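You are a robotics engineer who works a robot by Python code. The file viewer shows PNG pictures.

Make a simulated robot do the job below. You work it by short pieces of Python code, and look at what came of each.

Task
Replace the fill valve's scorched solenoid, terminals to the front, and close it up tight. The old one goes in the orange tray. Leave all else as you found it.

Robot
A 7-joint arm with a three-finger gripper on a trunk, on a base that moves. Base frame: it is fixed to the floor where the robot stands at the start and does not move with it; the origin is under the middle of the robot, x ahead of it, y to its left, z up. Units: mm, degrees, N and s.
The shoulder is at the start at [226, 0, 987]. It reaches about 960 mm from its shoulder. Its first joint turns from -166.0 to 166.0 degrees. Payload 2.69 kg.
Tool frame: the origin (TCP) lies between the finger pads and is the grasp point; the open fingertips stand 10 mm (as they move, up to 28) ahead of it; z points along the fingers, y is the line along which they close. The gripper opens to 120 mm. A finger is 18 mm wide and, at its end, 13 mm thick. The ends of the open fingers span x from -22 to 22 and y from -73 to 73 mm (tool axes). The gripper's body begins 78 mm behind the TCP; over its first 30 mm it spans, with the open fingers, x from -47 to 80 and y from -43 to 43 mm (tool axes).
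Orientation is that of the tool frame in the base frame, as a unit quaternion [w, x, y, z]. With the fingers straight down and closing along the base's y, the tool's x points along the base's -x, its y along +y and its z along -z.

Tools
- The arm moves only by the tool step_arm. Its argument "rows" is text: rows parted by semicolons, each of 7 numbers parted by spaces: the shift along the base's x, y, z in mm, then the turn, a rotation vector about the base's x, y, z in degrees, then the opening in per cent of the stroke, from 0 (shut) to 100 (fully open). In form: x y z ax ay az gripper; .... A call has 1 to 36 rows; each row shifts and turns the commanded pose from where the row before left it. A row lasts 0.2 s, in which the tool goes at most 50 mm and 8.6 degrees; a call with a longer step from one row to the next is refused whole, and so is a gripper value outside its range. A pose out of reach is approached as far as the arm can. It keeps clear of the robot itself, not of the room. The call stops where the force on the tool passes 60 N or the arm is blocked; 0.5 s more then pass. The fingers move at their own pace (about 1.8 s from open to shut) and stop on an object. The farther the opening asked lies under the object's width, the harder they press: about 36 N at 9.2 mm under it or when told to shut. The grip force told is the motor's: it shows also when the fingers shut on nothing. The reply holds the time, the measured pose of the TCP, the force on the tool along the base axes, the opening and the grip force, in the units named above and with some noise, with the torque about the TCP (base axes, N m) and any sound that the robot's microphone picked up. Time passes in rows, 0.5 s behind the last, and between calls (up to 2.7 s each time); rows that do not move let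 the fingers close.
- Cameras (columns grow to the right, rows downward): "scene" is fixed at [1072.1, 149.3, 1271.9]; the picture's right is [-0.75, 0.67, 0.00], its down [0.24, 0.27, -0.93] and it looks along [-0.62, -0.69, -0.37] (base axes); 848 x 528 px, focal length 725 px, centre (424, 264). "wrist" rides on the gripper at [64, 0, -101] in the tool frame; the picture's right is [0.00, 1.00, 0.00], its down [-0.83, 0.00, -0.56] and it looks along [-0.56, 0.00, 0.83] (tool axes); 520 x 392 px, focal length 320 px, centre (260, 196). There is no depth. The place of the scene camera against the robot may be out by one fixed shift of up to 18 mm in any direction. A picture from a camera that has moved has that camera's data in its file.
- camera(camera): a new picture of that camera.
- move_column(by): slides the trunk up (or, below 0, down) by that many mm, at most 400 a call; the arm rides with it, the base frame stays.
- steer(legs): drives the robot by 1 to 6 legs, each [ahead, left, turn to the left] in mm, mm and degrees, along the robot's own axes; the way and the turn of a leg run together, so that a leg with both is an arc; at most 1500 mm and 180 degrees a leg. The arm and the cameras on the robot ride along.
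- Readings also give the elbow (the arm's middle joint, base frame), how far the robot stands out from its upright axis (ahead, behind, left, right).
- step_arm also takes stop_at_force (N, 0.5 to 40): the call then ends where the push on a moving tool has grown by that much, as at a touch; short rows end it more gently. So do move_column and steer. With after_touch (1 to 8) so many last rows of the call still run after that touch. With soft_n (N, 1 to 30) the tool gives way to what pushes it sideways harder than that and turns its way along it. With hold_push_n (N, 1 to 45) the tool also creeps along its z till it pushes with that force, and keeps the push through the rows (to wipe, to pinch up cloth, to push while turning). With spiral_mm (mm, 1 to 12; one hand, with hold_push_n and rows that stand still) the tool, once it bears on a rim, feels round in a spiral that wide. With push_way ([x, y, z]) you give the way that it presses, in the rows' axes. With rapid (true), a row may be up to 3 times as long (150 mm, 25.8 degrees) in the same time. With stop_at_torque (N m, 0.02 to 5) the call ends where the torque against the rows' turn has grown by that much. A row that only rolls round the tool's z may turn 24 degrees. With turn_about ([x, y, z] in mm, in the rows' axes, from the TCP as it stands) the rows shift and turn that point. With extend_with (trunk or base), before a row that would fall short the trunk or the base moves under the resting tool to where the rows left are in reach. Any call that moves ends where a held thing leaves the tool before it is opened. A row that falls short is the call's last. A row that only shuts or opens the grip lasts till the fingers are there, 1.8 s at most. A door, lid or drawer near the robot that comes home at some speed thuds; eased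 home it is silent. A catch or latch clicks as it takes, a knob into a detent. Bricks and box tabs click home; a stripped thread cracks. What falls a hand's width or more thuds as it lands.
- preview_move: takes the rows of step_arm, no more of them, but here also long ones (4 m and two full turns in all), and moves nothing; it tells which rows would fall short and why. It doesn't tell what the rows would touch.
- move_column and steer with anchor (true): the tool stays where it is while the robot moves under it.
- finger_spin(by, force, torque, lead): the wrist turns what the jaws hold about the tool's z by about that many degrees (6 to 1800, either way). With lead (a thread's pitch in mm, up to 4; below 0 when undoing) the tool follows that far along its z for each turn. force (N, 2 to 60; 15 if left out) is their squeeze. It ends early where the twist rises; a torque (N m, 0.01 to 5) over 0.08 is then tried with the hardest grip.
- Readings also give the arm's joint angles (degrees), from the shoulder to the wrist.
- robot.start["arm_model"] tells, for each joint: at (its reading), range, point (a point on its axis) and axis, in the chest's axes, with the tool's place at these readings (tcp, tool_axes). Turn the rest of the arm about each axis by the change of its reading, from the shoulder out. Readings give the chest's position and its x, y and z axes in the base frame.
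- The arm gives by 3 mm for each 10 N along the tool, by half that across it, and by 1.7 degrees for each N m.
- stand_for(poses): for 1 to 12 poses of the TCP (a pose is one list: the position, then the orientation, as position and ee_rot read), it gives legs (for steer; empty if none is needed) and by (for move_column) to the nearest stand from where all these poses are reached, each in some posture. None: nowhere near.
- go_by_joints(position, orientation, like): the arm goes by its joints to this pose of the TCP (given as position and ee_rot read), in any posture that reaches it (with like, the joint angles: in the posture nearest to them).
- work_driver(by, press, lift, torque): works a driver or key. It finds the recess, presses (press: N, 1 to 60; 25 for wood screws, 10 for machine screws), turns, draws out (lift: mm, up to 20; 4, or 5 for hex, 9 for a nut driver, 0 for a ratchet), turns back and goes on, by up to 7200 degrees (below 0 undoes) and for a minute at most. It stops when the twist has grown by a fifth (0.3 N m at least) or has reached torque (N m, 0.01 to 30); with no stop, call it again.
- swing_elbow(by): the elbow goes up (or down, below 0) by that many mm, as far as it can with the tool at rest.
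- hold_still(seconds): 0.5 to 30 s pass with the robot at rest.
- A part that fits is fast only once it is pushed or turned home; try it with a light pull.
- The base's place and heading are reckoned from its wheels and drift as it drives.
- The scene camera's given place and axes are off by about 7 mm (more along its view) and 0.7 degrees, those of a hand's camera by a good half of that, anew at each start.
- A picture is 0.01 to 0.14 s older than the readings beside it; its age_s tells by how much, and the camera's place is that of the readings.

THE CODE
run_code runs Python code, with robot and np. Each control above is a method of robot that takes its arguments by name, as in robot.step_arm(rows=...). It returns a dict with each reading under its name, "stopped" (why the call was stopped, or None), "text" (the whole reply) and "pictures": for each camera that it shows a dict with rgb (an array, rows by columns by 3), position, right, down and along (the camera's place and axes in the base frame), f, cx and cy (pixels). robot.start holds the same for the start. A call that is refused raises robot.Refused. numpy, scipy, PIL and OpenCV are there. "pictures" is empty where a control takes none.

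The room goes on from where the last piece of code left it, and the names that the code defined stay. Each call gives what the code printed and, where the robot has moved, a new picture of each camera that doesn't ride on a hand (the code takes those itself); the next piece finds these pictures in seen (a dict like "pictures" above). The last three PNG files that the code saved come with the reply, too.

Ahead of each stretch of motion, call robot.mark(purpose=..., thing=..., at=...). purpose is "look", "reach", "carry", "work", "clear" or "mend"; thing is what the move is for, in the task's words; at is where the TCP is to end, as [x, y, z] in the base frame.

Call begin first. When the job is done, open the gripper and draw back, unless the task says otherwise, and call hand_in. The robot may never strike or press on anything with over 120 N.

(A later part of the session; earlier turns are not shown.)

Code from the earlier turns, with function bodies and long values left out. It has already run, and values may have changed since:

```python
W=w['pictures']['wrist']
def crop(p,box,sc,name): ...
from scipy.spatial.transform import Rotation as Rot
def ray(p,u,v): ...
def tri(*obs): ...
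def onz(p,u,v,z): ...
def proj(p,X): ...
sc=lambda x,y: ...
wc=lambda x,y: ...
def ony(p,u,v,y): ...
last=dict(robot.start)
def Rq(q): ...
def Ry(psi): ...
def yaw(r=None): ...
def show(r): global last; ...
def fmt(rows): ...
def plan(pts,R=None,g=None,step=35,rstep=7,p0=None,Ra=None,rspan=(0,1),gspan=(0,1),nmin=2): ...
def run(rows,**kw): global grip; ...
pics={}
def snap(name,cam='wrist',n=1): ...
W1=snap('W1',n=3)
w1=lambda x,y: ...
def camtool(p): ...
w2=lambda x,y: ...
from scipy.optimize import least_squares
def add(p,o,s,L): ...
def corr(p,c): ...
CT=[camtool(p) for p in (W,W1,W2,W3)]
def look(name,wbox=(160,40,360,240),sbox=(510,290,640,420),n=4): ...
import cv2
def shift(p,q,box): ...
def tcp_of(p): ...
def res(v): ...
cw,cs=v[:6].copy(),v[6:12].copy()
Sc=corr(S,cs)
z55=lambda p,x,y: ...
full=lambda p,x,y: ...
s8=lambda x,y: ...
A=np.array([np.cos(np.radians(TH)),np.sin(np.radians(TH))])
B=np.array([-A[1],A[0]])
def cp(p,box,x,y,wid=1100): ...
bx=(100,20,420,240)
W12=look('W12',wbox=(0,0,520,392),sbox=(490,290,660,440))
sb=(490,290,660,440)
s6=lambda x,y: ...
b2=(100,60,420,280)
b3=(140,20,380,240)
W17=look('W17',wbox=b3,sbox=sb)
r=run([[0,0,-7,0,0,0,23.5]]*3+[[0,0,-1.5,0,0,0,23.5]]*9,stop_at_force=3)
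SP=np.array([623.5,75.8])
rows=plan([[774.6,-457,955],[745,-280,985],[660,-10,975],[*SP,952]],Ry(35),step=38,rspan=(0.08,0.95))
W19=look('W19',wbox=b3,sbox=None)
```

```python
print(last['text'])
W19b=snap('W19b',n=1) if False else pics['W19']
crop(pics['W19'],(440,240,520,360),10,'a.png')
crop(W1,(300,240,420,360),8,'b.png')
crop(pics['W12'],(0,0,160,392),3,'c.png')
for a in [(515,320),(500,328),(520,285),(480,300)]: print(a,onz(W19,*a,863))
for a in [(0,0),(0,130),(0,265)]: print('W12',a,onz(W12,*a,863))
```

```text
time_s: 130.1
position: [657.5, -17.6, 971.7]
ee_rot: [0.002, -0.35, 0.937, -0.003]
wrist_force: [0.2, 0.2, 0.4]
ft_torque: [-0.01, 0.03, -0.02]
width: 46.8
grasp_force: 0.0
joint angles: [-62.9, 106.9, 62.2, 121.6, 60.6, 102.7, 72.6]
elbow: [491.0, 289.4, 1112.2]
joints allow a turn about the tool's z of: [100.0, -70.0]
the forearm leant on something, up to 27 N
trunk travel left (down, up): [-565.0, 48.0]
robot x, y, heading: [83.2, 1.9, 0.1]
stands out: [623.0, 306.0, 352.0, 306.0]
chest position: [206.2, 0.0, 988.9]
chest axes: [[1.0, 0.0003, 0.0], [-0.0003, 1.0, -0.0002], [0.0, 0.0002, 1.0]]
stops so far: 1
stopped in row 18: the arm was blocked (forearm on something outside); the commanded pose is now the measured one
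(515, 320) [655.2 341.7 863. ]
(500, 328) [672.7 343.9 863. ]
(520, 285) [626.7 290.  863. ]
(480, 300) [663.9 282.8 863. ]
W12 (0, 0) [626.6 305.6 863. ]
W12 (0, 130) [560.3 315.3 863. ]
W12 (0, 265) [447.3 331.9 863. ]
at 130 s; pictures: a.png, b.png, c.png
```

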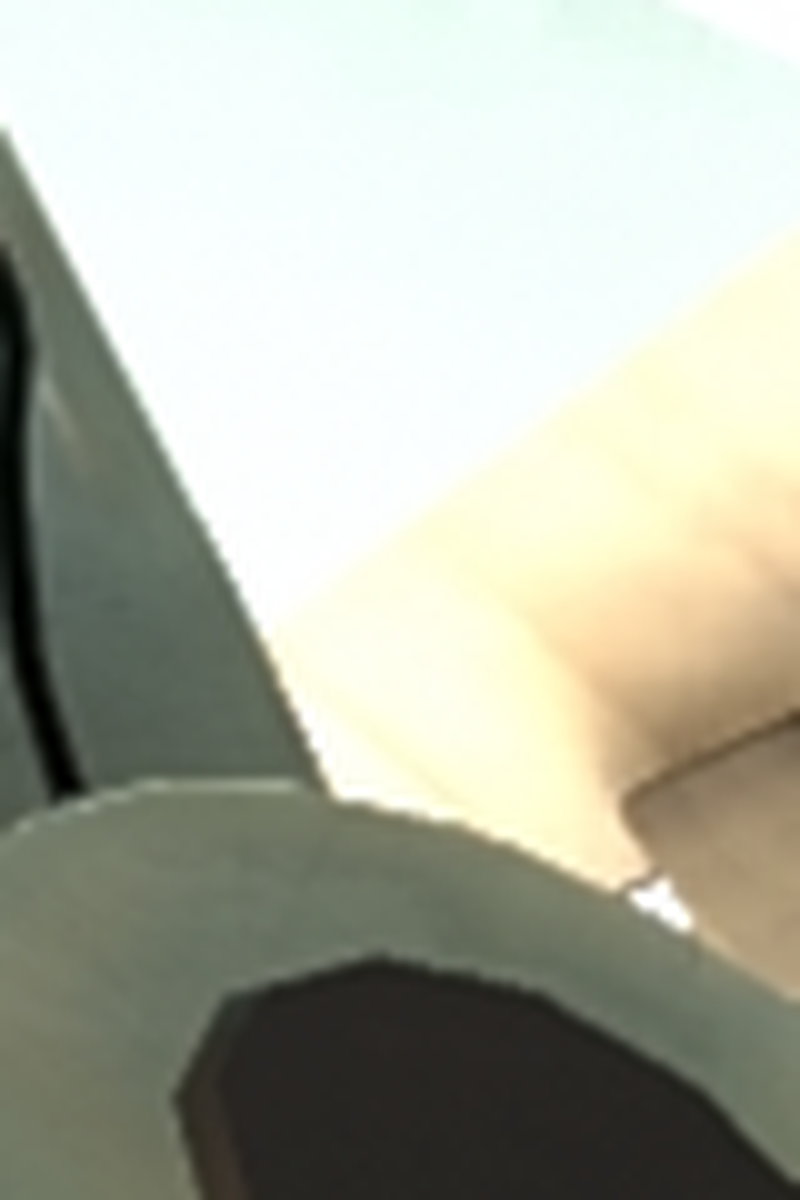

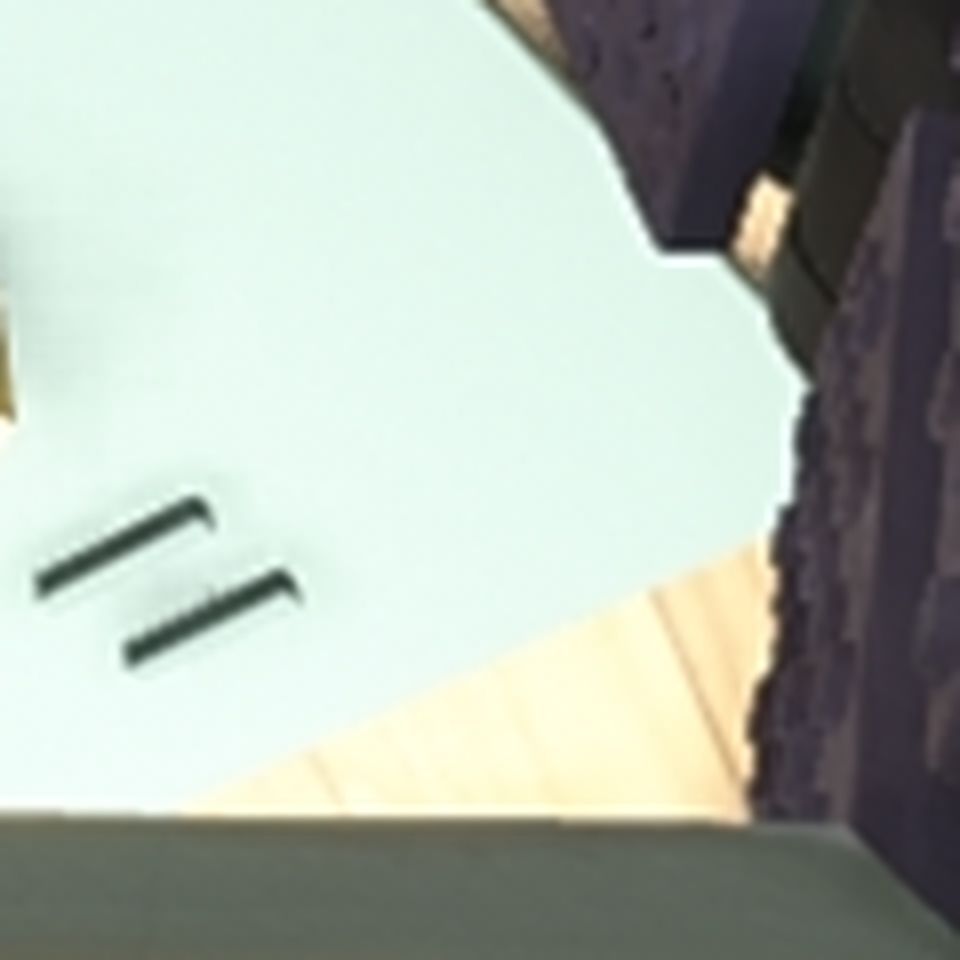

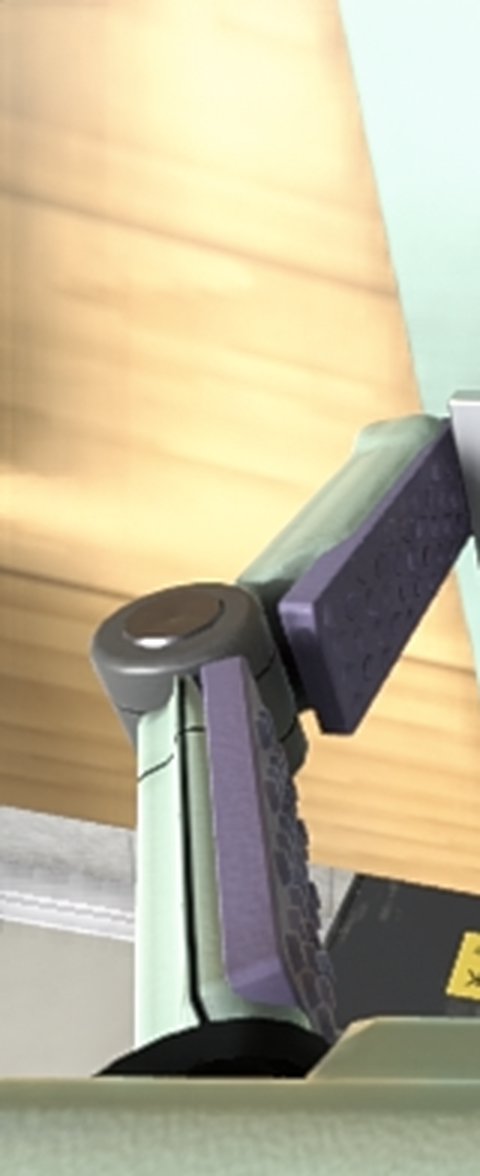

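```python
robot.mark(purpose='mend',thing="forearm clear of the thing at the bench's left",at=[658,-19,972])
show(robot.steer(legs=[[-80,-25,0]],anchor=True))
print(last['elbow'],last['robot x, y, heading'],last['chest position'],last['stands out'])
W20=look('W20',wbox=(0,0,520,392),sbox=None)
print(onz(W19,693/2,84/2,885.7))
```

```text
t 132.7 pos [657.2, -18.1, 972.0] yaw [40.96 -0.33 -0.24] F [-0.1, -0.4, 0.1] T [0.0, -0.02, -0.05] w 46.8 gf 0.1 stop None
    joint angles: [-58.1, 106.0, 67.8, 107.7, 67.5, 104.7, 83.3] | stops so far: 1
[435.6, 249.1, 1098.9] [-0.4, -24.4, -0.1] [127.1, -25.2, 987.8] [706.0, 306.0, 340.0, 306.0]
tcp [656.42 -20.75 972.58] [40.98 -0.4  -0.35]
[599.8 -10.4 885.7]
at 133 s; pictures: scene, c.png
```

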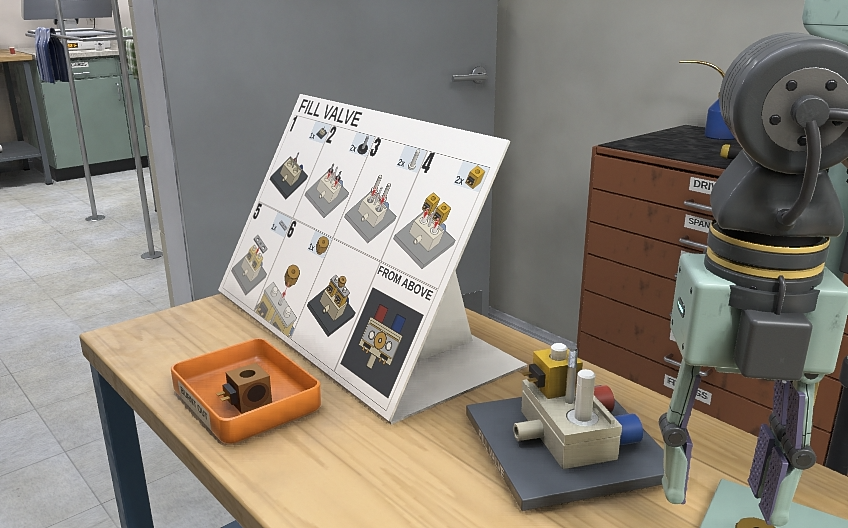

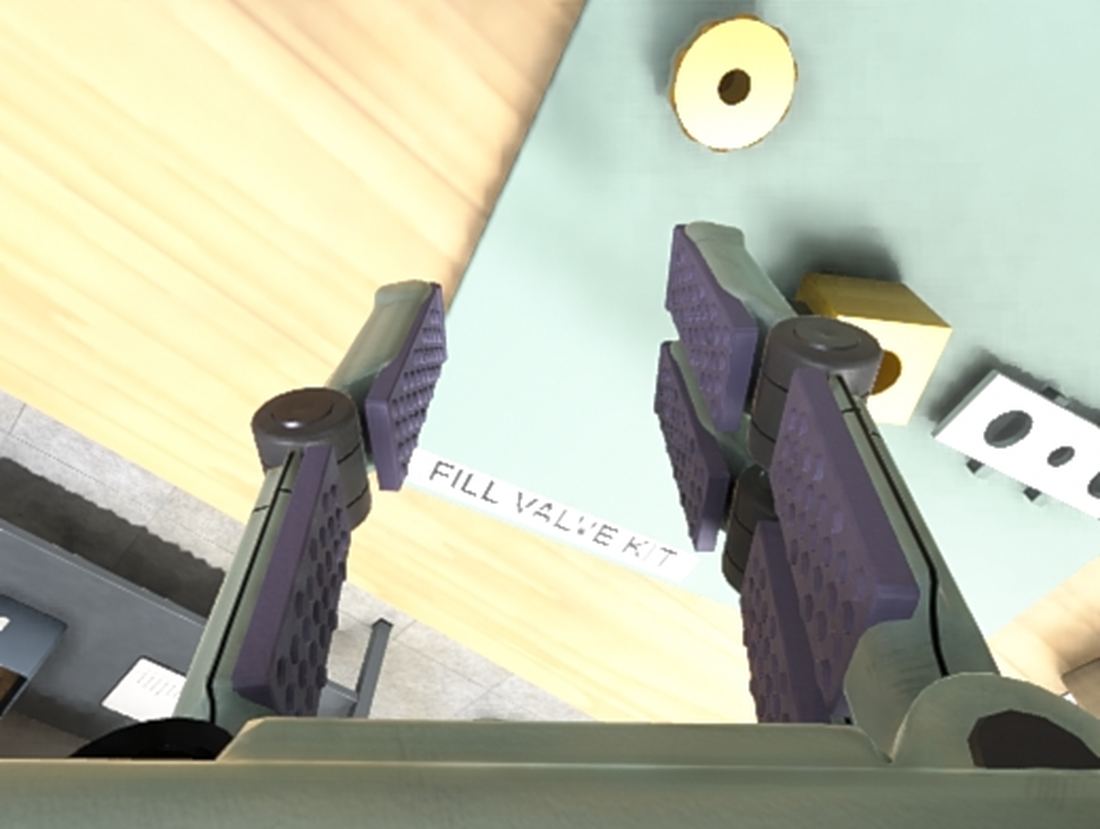

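```python
robot.mark(purpose='reach',thing="new solenoid",at=[*SP,919])
run(plan([[632,55,965],[*SP,950]],Ry(35),step=22))
print(last['elbow'])
W21=look('W21',wbox=b3,sbox=None)
crop(pics['W21'],(0,0,520,392),2,'a.png')
```

```text
t 134.4 pos [624.2, 77.6, 948.9] yaw [35.02  0.18 -0.18] F [0.0, 0.6, 0.8] T [-0.02, -0.03, 0.04] w 46.8 gf 0.1 stop None
    joint angles: [-74.8, 106.1, 69.7, 113.2, 66.7, 101.3, 101.4] | joints allow a turn about the tool's z of: [70.0, -60.0] | stops so far: 1
[349.8, 298.8, 1101.0]
tcp [623.76  76.7  950.73] [34.98 -0.07 -0.05]
at 134 s; pictures: scene, c.png, a.png
```

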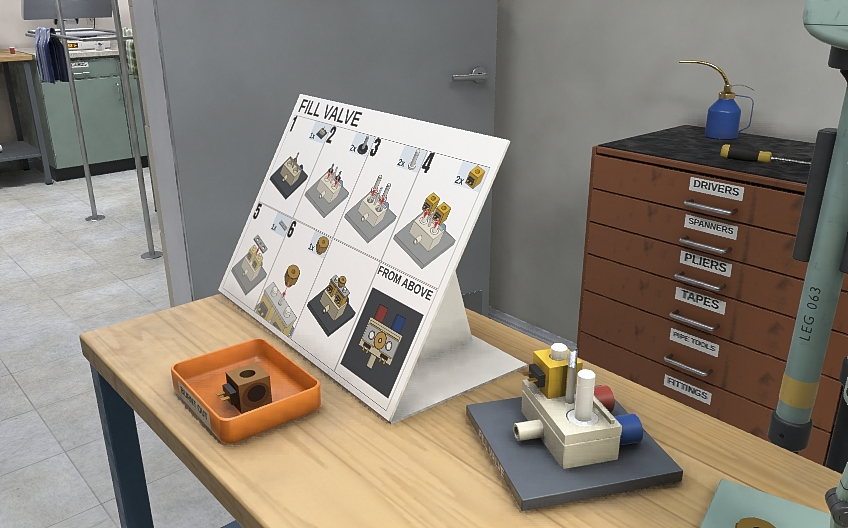

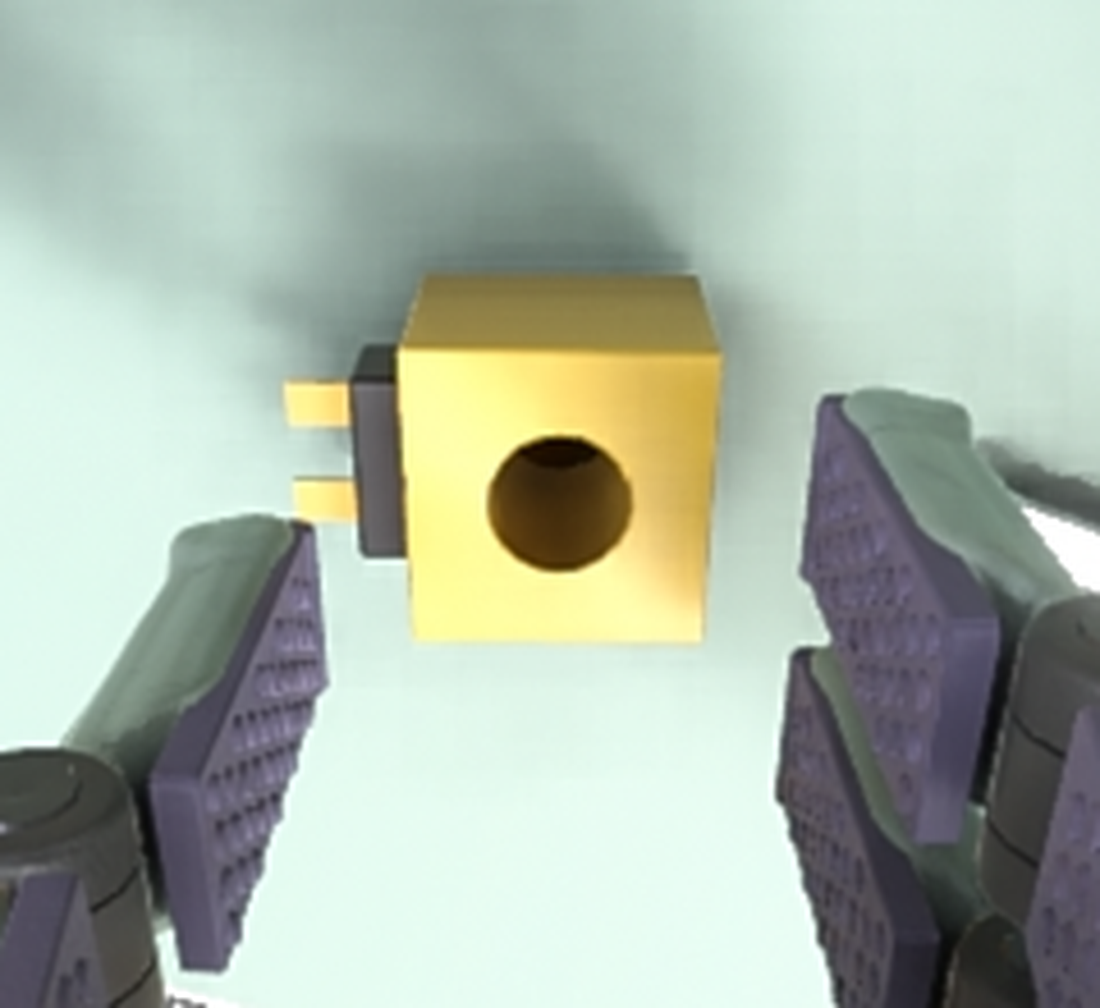

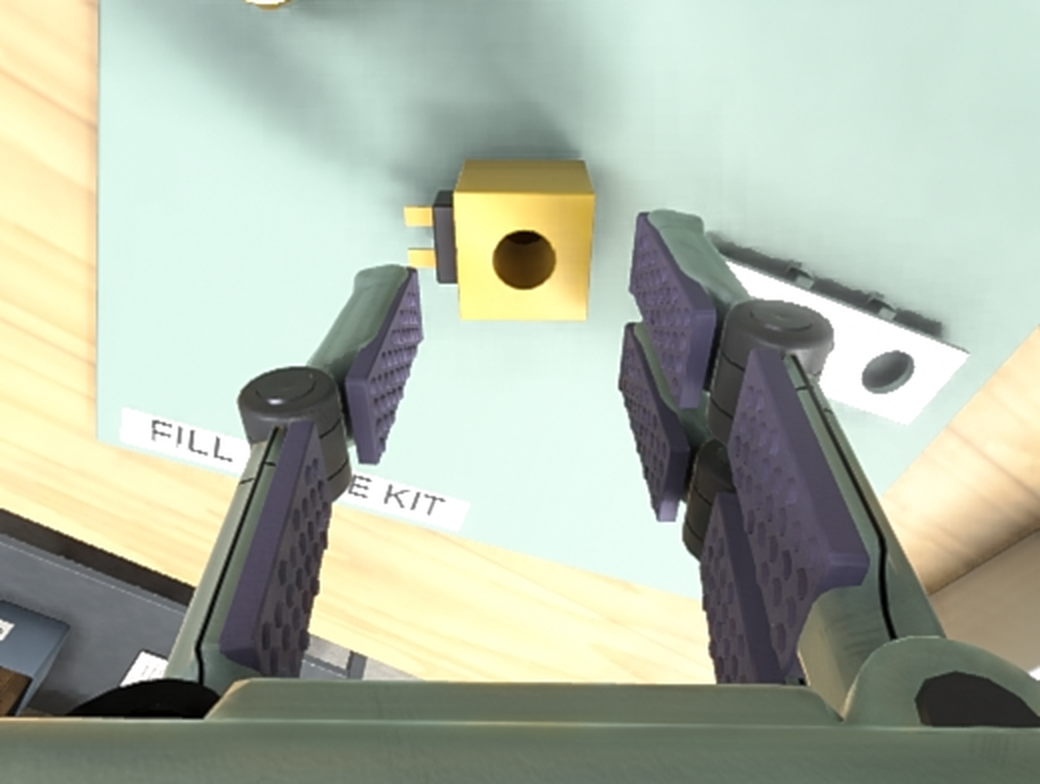

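```python
print('thing edge',onz(W21,464,299,863),onz(W21,520,265,863),onz(W19,502,320.5,863),onz(W19,520,311,863))
def toolcam():
    M=Rot.concatenate([Rot.from_matrix(c[1].T) for c in CT]).mean().as_matrix()
    return corr(dict(position=np.array([64.,0,-101]),right=M[:,0],down=M[:,1],along=M[:,2],f=W['f'],cx=260.,cy=196.),cw)
TC=toolcam()
def fit4(model,px,box,x0=(0,0,30,0)):
    uv=np.array([cp(None,box,*a)[1:] for a in px]);model=np.array(model,float)
    f=lambda x:(proj(TC,Rot.from_euler('z',x[3],degrees=True).apply(model)+x[:3])-uv).ravel()
    o=least_squares(f,x0);return o.x.round(2),np.abs(o.fun).max().round(2)
cm=[(17,-17,0),(17,17,0),(-17,17,0),(-17,-17,0),(17,-17,32),(17,17,32)]
old=fit4(cm,[(372,470),(746,474),(718,790),(391,786),(402,364),(715,367)],b3);print('old',old)
new=fit4(cm,[(397,348),(722,353),(703,643),(414,641),(424,275),(696,277)],b3);print('new',new)
d=Rq(last['ee_rot']).apply([new[0][0],new[0][1],new[0][2]-old[0][2]-0.3]);print(d)
assert abs(d[2]+31)<4
run(plan([np.array(last['position'])+d],step=10),stop_at_force=5)
run([[0,0,0,0,0,0,22.5]]*2)
W22=look('W22',wbox=b3,sbox=None)
```

```text
thing edge [659.7 331.6 863. ] [605.6 331.4 863. ] [664.9 332.4 863. ] [644.8 330.3 863. ]
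old (array([-0.85,  0.26, 23.66,  0.11]), np.float64(0.36))
new (array([ 1.83,  0.56, 51.  , -0.15]), np.float64(0.79))
[ -1.78781422  -0.614485   -27.04163879]
t 136.0 pos [621.9, 76.7, 923.0] yaw [35.02  0.11 -0.03] F [0.1, 0.1, -0.1] T [-0.02, -0.01, -0.02] w 46.8 gf 0.0 stop None
    joint angles: [-75.2, 104.3, 72.0, 115.7, 69.1, 99.4, 100.5] | joints allow a turn about the tool's z of: [70.0, -70.0] | stops so far: 1
t 137.1 pos [622.0, 76.8, 923.0] yaw [35.02  0.11 -0.03] F [-0.7, -0.3, -0.3] T [0.0, -0.02, 0.02] w 34.1 gf 22.1 stop None
    mean force: [0.12, 0.25, 0.03] | joint angles: [-75.2, 104.3, 72.0, 115.7, 69.1, 99.4, 100.5] | joints allow a turn about the tool's z of: [70.0, -70.0] | stops so far: 1
tcp [620.42  75.22 922.81] [34.94  0.08 -0.02]
at 137 s; pictures: scene, c.png
```

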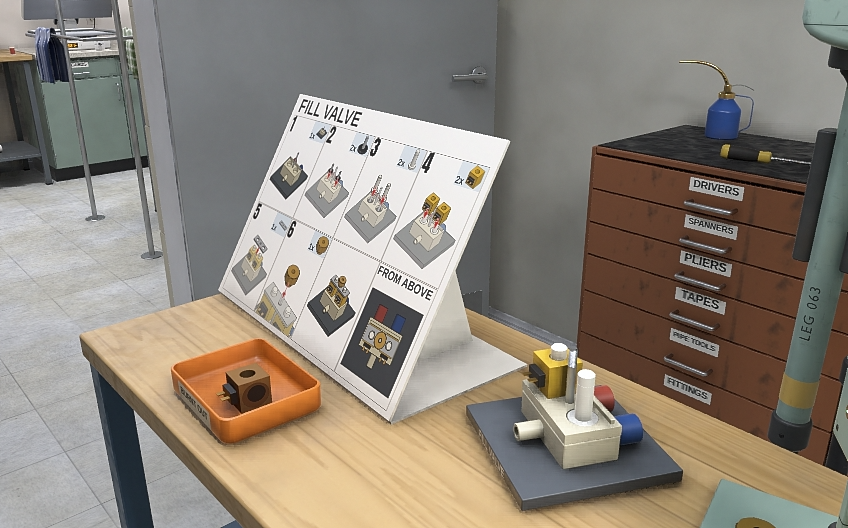

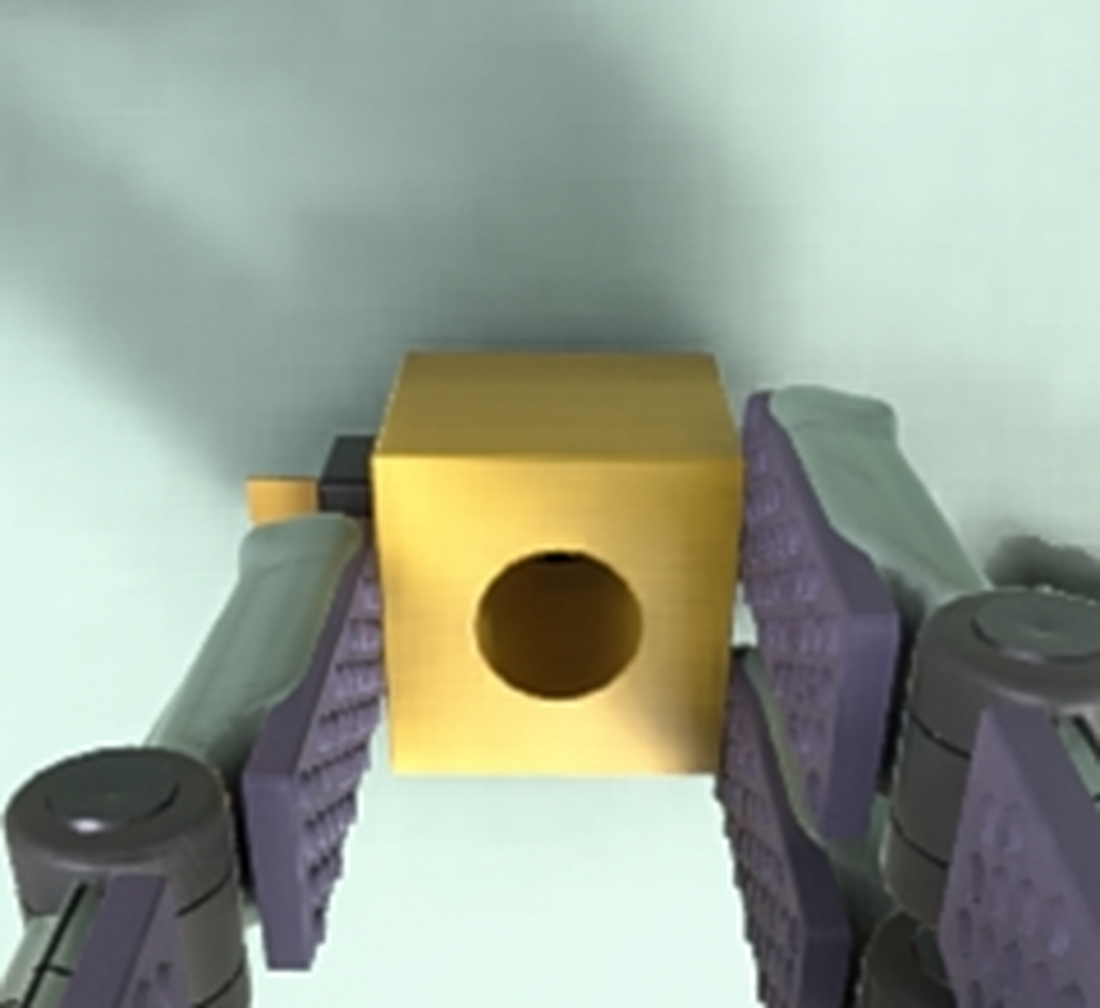

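```python
new=fit4(cm,[(372,456),(744,459),(719,775),(394,772),(406,352),(713,354)],b3);print('new',new)
dd=Ry(63.6).apply([old[0][0]-new[0][0],old[0][1]-new[0][1],0])[:2];print(dd)
T=np.array([598.7,-173.9])+dd
robot.mark(purpose='carry',thing="new solenoid",at=[*T,963])
p=np.array(last['position'])
run(plan([[p[0],p[1]-4,960],[612,-20,1012],[601,-130,1021],[*T,1016]],Ry(63.6),step=30,rspan=(0.1,0.9)))
print(last['elbow'])
W23=look('W23',wbox=b3,sbox=sb)
```

```text
new (array([-0.09,  0.34, 25.35, -0.15]), np.float64(0.69))
[0.40957968 0.64517012]
t 140.4 pos [601.2, -169.9, 1015.0] yaw [63.6  -0.06 -0.1 ] F [-0.2, 0.5, -0.8] T [0.01, 0.02, 0.01] w 34.1 gf 22.1 stop None
    joint angles: [-41.2, 115.6, 66.3, 108.3, 57.7, 102.0, 40.3] | joints allow a turn about the tool's z of: [140.0, -210.0] | stops so far: 1
[487.5, 160.4, 1156.5]
tcp [ 600.74 -171.95 1015.12] [63.73 -0.01 -0.08]
at 140 s; pictures: scene, c.png, b.png
```

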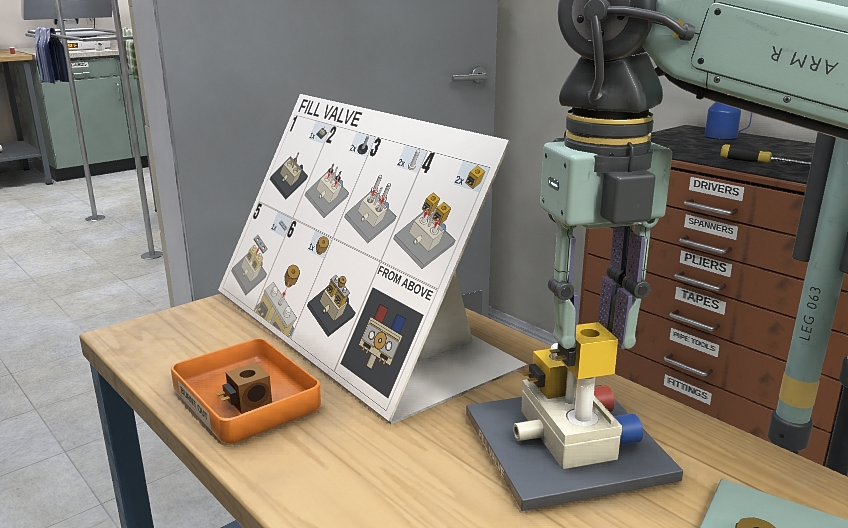

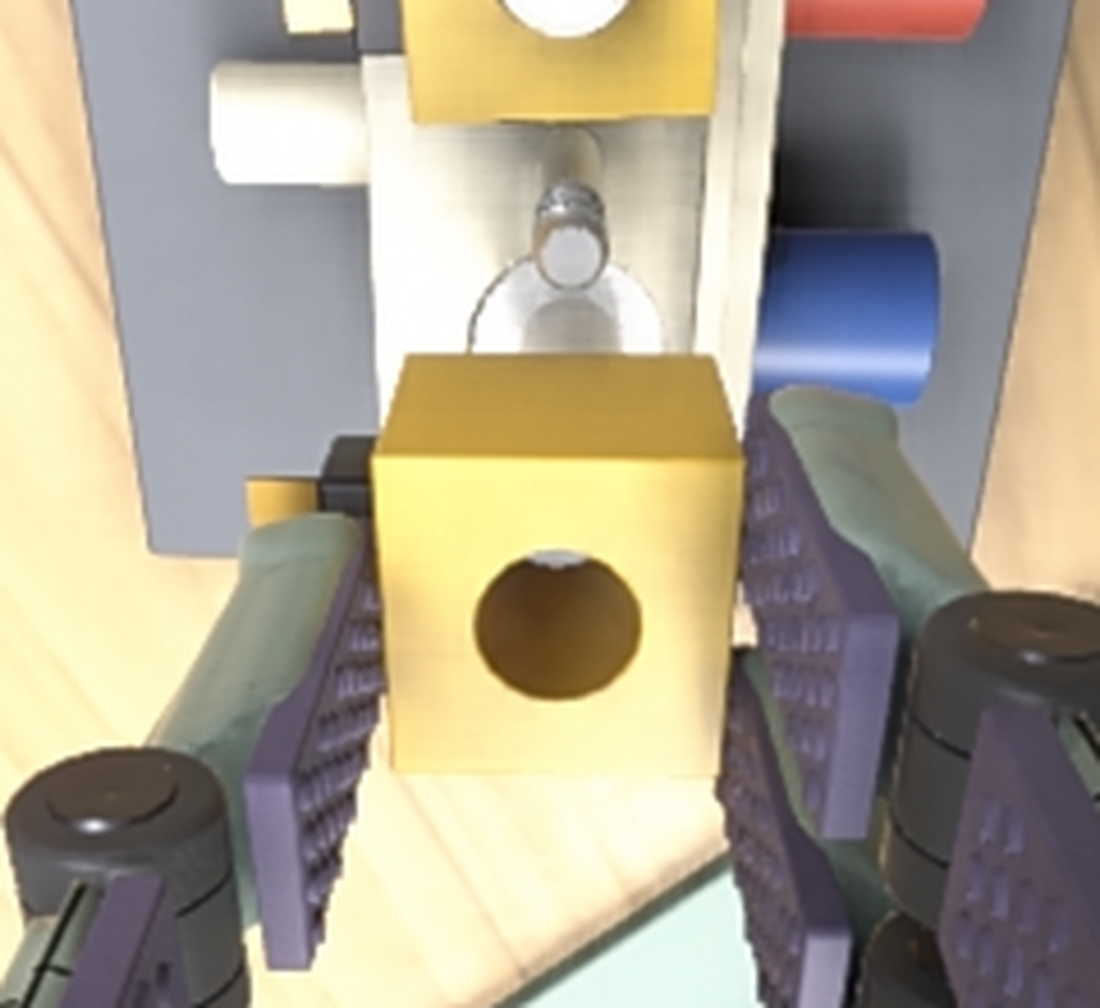

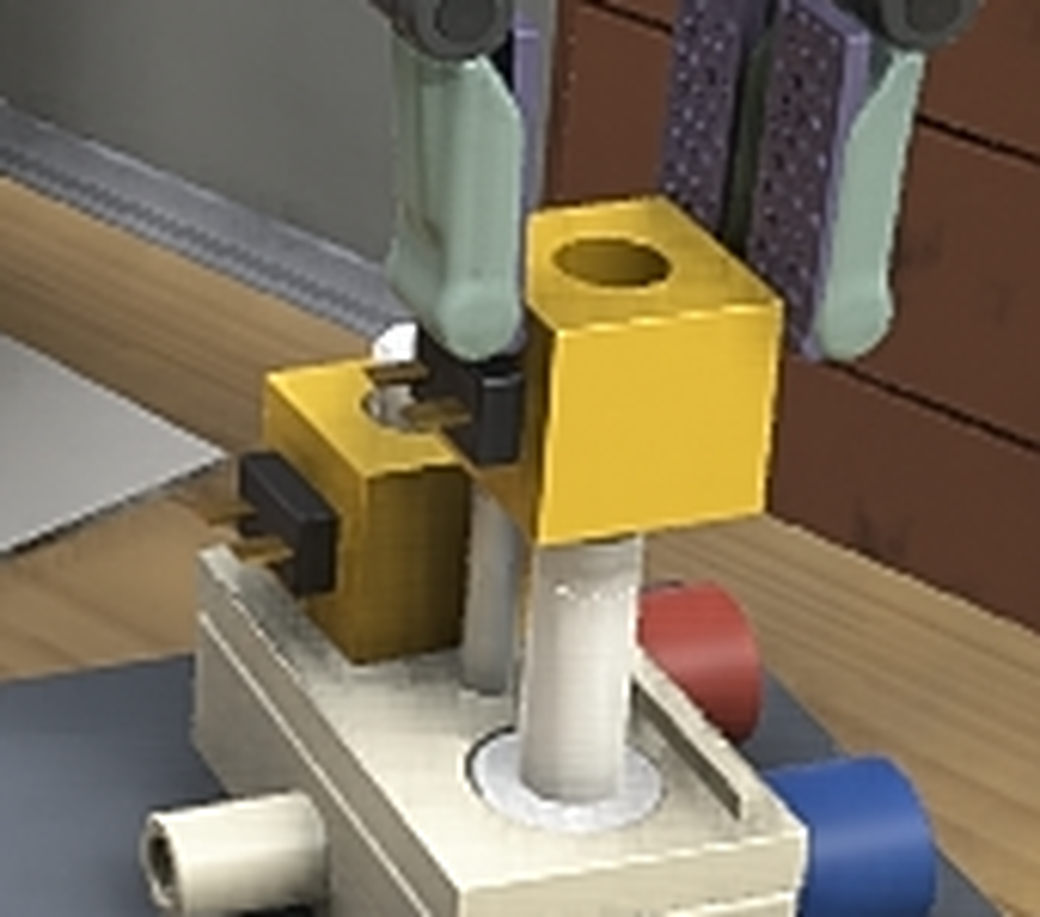

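```python
def match(p,q,uv,h=9,s=14):
    a=cv2.cvtColor(p['rgb'],cv2.COLOR_RGB2GRAY).astype(np.float32);b=cv2.cvtColor(q['rgb'],cv2.COLOR_RGB2GRAY).astype(np.float32)
    u,v_=int(round(uv[0])),int(round(uv[1]));t=a[v_-h:v_+h,u-h:u+h]
    y0=max(v_-h-s,0);x0=max(u-h-s,0)
    m=cv2.matchTemplate(b[y0:v_+h+s,x0:u+h+s],t,cv2.TM_CCOEFF_NORMED);_,mx,_,l=cv2.minMaxLoc(m)
    M=np.array([[1,0,x0+l[0]],[0,1,y0+l[1]]],np.float32)
    cc,M=cv2.findTransformECC(t,b,M,cv2.MOTION_TRANSLATION,(3,100,1e-5),None,1)
    return np.array(uv)+M[:,2]-[u-h,v_-h],cc
def relpose(p,q,feats):
    X=[];U=[]
    for uv,z in feats:
        u2,cc=match(p,q,uv);X.append(onz(p,*uv,z));U.append(proj(p,X[-1])+u2-uv)
    X=np.array(X);U=np.array(U)
    def f(x):
        c=dict(q);Rr=Rot.from_rotvec(x[3:],degrees=True)
        c['position']=q['tcp']+Rr.apply(q['position']-q['tcp'])+x[:3]
        for k in('right','down','along'):c[k]=Rr.apply(q[k])
        return np.r_[(proj(c,X)-U).ravel()/0.3,x[3:]/0.1,x[:3]/1.5]
    o=least_squares(f,np.zeros(6));print('resid',o.fun.round(1))
    return q['tcp']+o.x[:3]-p['tcp'],o.x
ft=[(cp(None,b3,x,y)[1:],z) for x,y,z in [(555,280,963),(400,153,941),(695,147,941),(207,205,890),(142,570,873),(920,256,893),(965,62,893),(357,88,915)]]
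d,x=relpose(W17,W23,ft);print(d.round(2),x.round(2),'a,b',d[:2]@A,d[:2]@B)
# scene check of the coil corner
X0=np.r_[np.array([598.7,-173.9])+17.8*A+17*B,1016-23]
off=Ry(63.6).apply(new[0][:3]-old[0][:3])
print((proj(Sc,X0+d+off)-proj(Sc,X0))*1040/170,'seen',(781-780,300-274),off)
```

```text
resid [-0.7  0.4 -0.1 -1.3  1.5 -1.2  0.3  0.3 -0.2  0.2 -0.3 -0.1 -0.3  0.  -0.3  2.1  0.7 -0.6  0.6 -0.1  0.7  0.6]
[ 2.72  2.19 -0.12] [-0.13  0.98  0.96  0.07 -0.06  0.06] a,b 3.1813827481977994 -1.4463761613151132
[-1.50419349 21.14369929] seen (1, 26) [-0.40957968 -0.64517012 -1.69      ]
at 140 s; pictures: none, as the robot has not moved
```

```python
c=-2.4*A+1.05*B
robot.mark(purpose='carry',thing="new solenoid",at=[599,-173.5,963])
rows=[[*(c/2),-2,0,0,0,22.5]]*2+[[0,0,-2,0,0,0,22.5]]*5+[[0,0,-5,0,0,0,22.5]]*6+[[0,0,-1.5,0,0,0,22.5]]*8
run(rows,stop_at_force=4)
W24=look('W24',wbox=b3,sbox=sb)
```

```text
t 145.1 pos [600.5, -171.7, 964.7] yaw [63.6  -0.22 -0.13] F [-0.6, -0.6, 0.4] T [0.0, 0.03, 0.03] w 34.1 gf 21.7 stop stopped in row 21: the force on the tool changed by as much as was asked; the commanded pose now lies on the row's line, as far along as the tool got
    joint angles: [-41.6, 112.3, 70.4, 113.7, 61.7, 97.4, 38.4] | joints allow a turn about the tool's z of: [140.0, -210.0] | stops so far: 1 | stopped in row 21: the force on the tool changed by as much as was asked; the commanded pose now lies on the row's line, as far along as the tool got
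tcp [ 599.71 -173.51  962.84] [63.66 -0.18 -0.15]
at 145 s; pictures: scene, c.png, b.png
```

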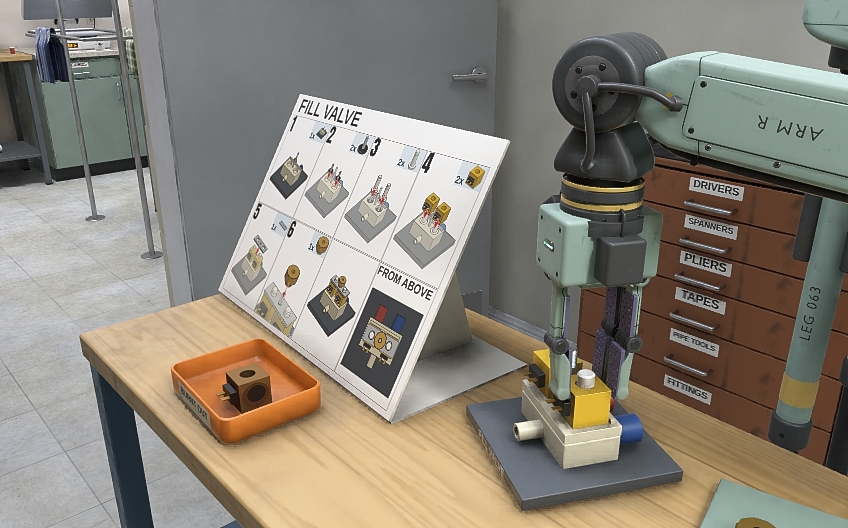

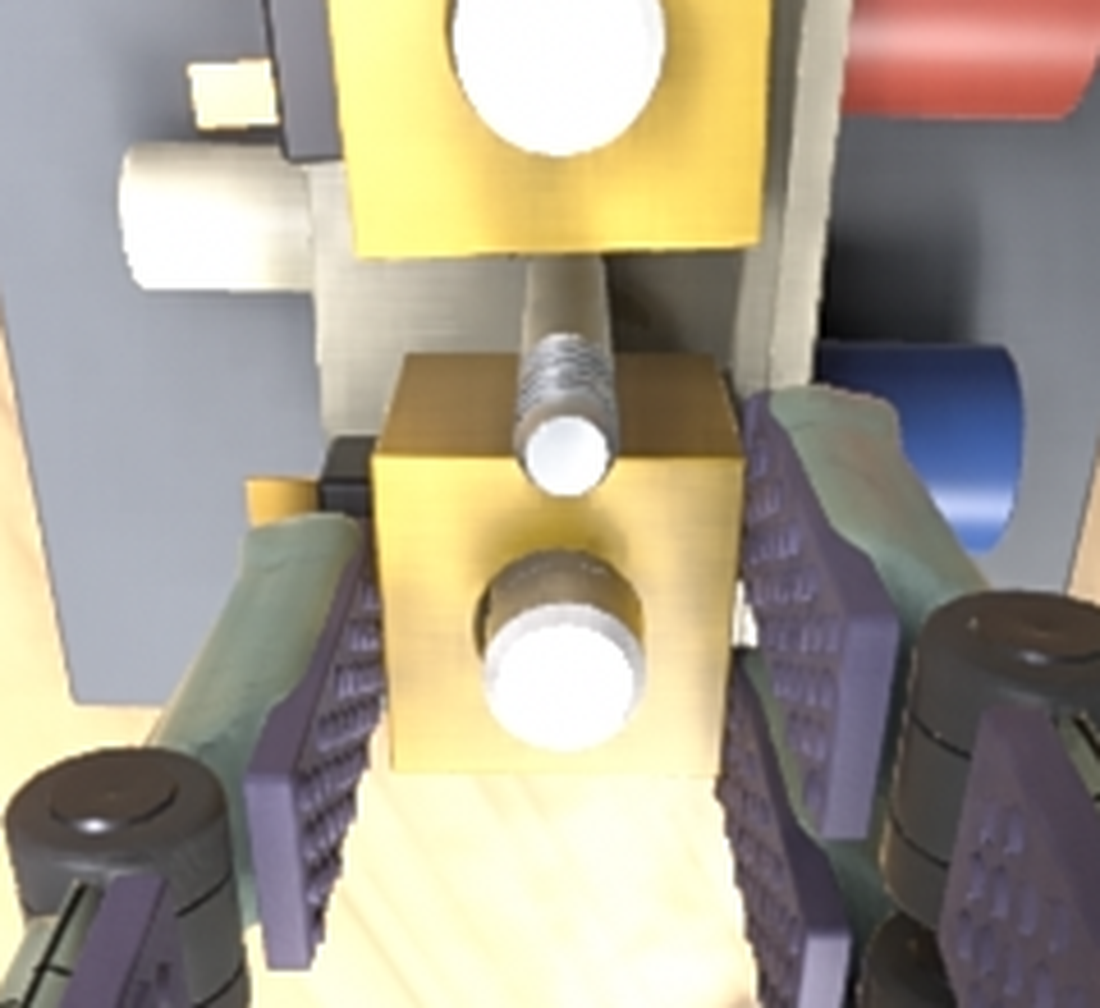

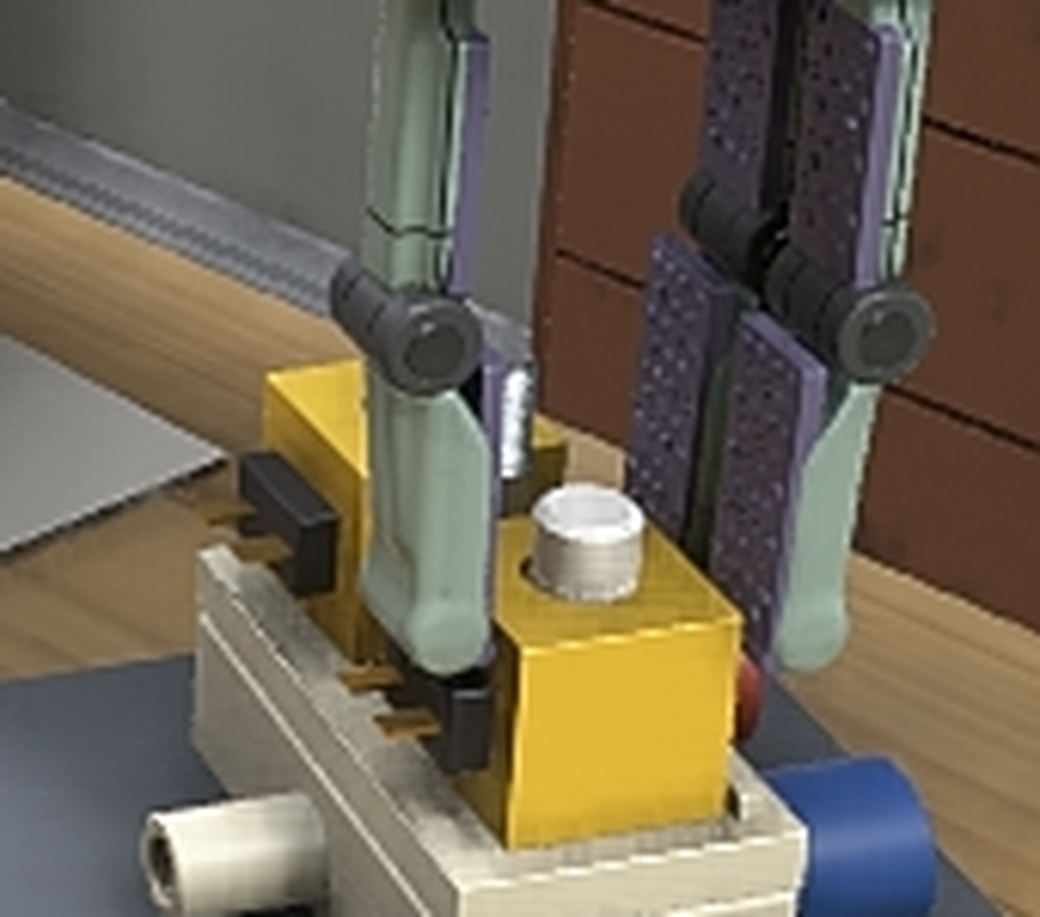

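```python
robot.mark(purpose='clear',thing="new solenoid",at=[600,-172,998])
p=np.array(last['position'])
run([[0,0,0,0,0,0,37]]);last['position']=list(p)
rows=plan([[p[0],p[1]+3,997],[600,-60,1005],[600,130,962],[600.3,173,922]],Ry(15.2),g=86,step=35,rspan=(0.12,0.95),gspan=(0.15,0.8))
print(len(rows),robot.preview_move(rows=fmt(rows))['text'])
robot.mark(purpose='reach',thing="fill valve's retaining strap",at=[600.3,173,895.5])
run(rows);print(last['elbow'])
W25=look('W25',wbox=bx,sbox=sb)
crop(pics['W25'],(0,0,520,392),2,'a.png')
```

```text
t 145.6 pos [600.5, -171.7, 964.7] yaw [63.6  -0.22 -0.13] F [0.5, 0.2, 0.0] T [-0.02, -0.01, 0.04] w 44.7 gf 0.1 stop None
    mean force: [0.09, 0.25, 0.05] | joint angles: [-41.6, 112.2, 70.4, 113.7, 61.7, 97.4, 38.4] | joints allow a turn about the tool's z of: [140.0, -210.0] | stops so far: 1
15 every row is in reach
t 149.0 pos [602.1, 174.3, 923.8] yaw [15.4  -0.02 -0.11] F [0.3, 1.1, -0.2] T [-0.02, -0.02, -0.01] w 102.8 gf 0.1 stop None
    joint angles: [-86.8, 103.2, 72.4, 112.7, 70.7, 100.5, 134.8] | joints allow a turn about the tool's z of: [40.0, -70.0] | stops so far: 1
[279.1, 320.2, 1081.4]
tcp [601.38 171.3  922.38] [15.35  0.08 -0.14]
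at 149 s; pictures: scene, c.png, b.png, a.png
```

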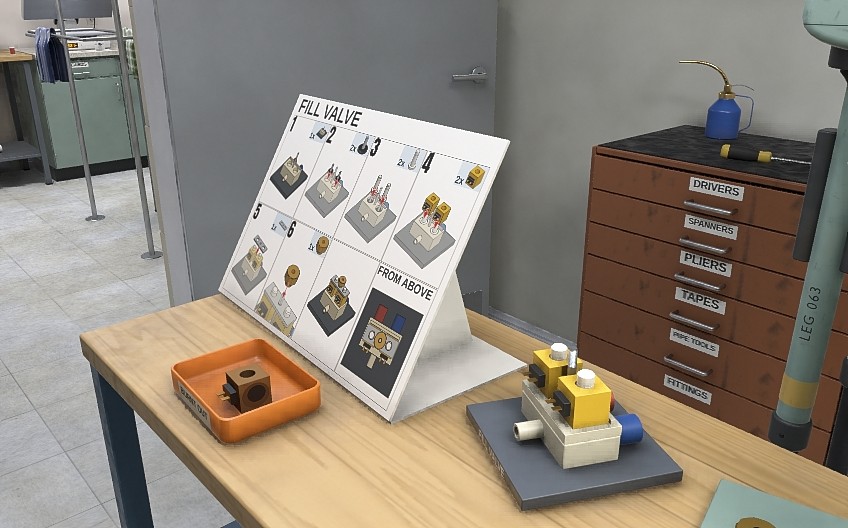

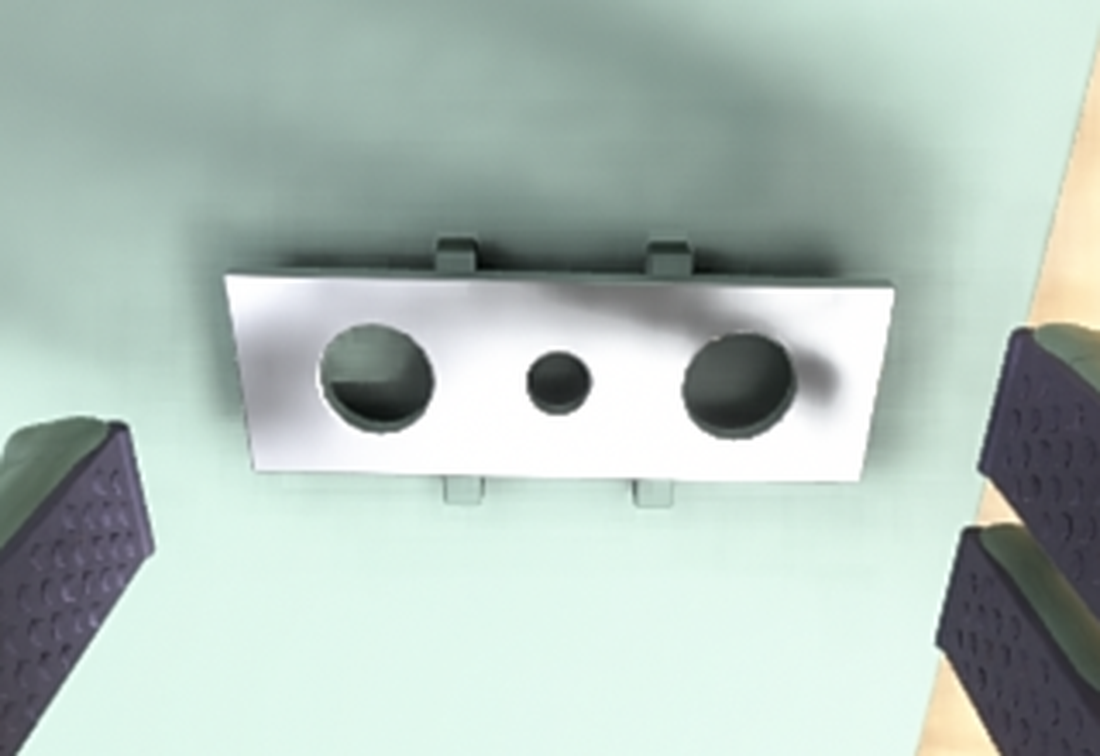

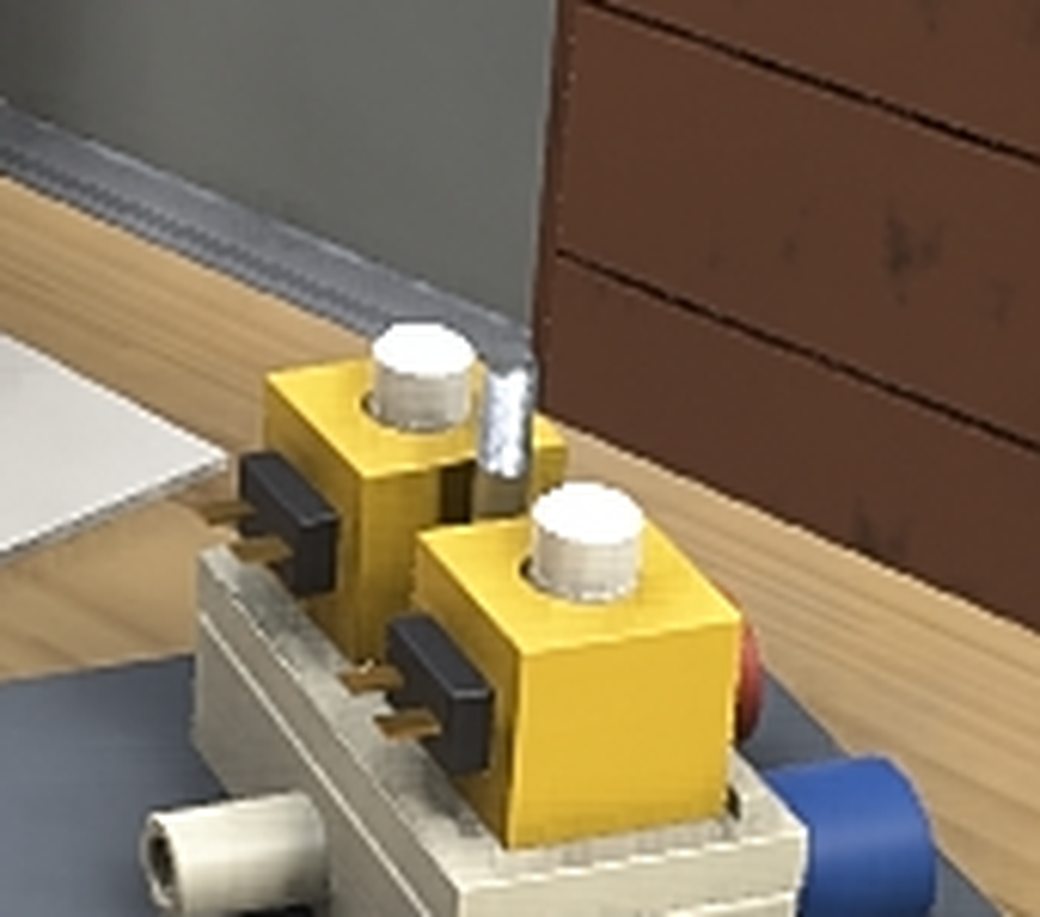

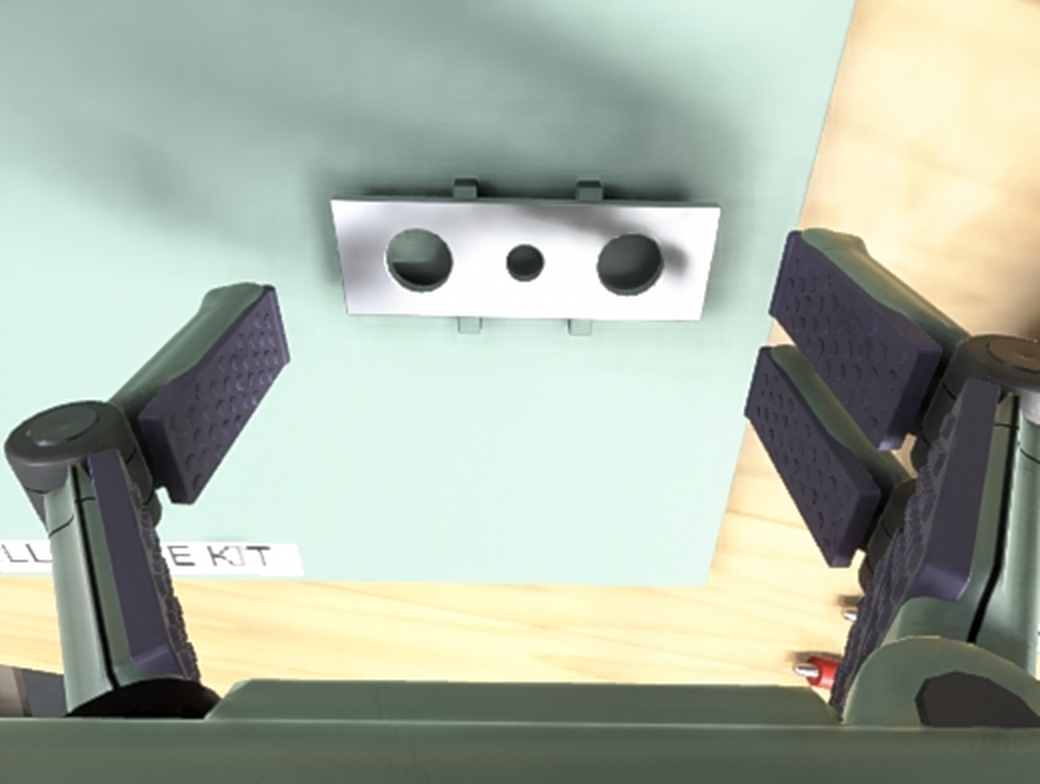

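```python
sm=[(15,-46,0),(15,46,0),(-15,46,0),(-15,-46,0)]
s0=fit4(sm,[(170,255),(942,267),(896,473),(208,461)],b2);s1=fit4(sm,[(225,275),(894,289),(860,482),(253,470)],bx);print(s0,s1)
d=Rq(last['ee_rot']).apply([s1[0][0],s1[0][1],0]);d[2]=-27.6;print(d)
run(plan([np.array(last['position'])+d],Ry(15.35-s1[0][3]+0.3),step=10),stop_at_force=5)
run([[0,0,0,0,0,0,73]]*2)
W26=look('W26',wbox=b2,sbox=None)
```

```text
(array([-2.22,  0.23, 18.87,  0.48]), np.float64(0.68)) (array([ 2.94,  0.8 , 46.38,  0.63]), np.float64(0.76))
[ -3.04688928  -0.00700538 -27.6       ]
t 150.6 pos [597.5, 173.6, 895.0] yaw [14.95 -0.28  0.5 ] F [0.0, -0.3, 0.4] T [0.02, -0.01, 0.02] w 102.8 gf 0.2 stop None
    joint angles: [-87.9, 101.2, 74.7, 116.0, 73.6, 98.4, 134.3] | joints allow a turn about the tool's z of: [40.0, -90.0] | stops so far: 1
t 151.5 pos [597.6, 173.3, 895.3] yaw [14.95 -0.28  0.5 ] F [0.6, 1.0, -0.7] T [-0.02, -0.03, 0.0] w 91.9 gf 14.8 stop None
    mean force: [-0.21, 0.2, 0.11] | joint angles: [-87.8, 101.2, 74.7, 115.9, 73.6, 98.5, 134.2] | joints allow a turn about the tool's z of: [40.0, -90.0] | stops so far: 1
tcp [597.31 171.42 895.39] [15.   -0.34  0.43]
at 152 s; pictures: scene, c.png
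```

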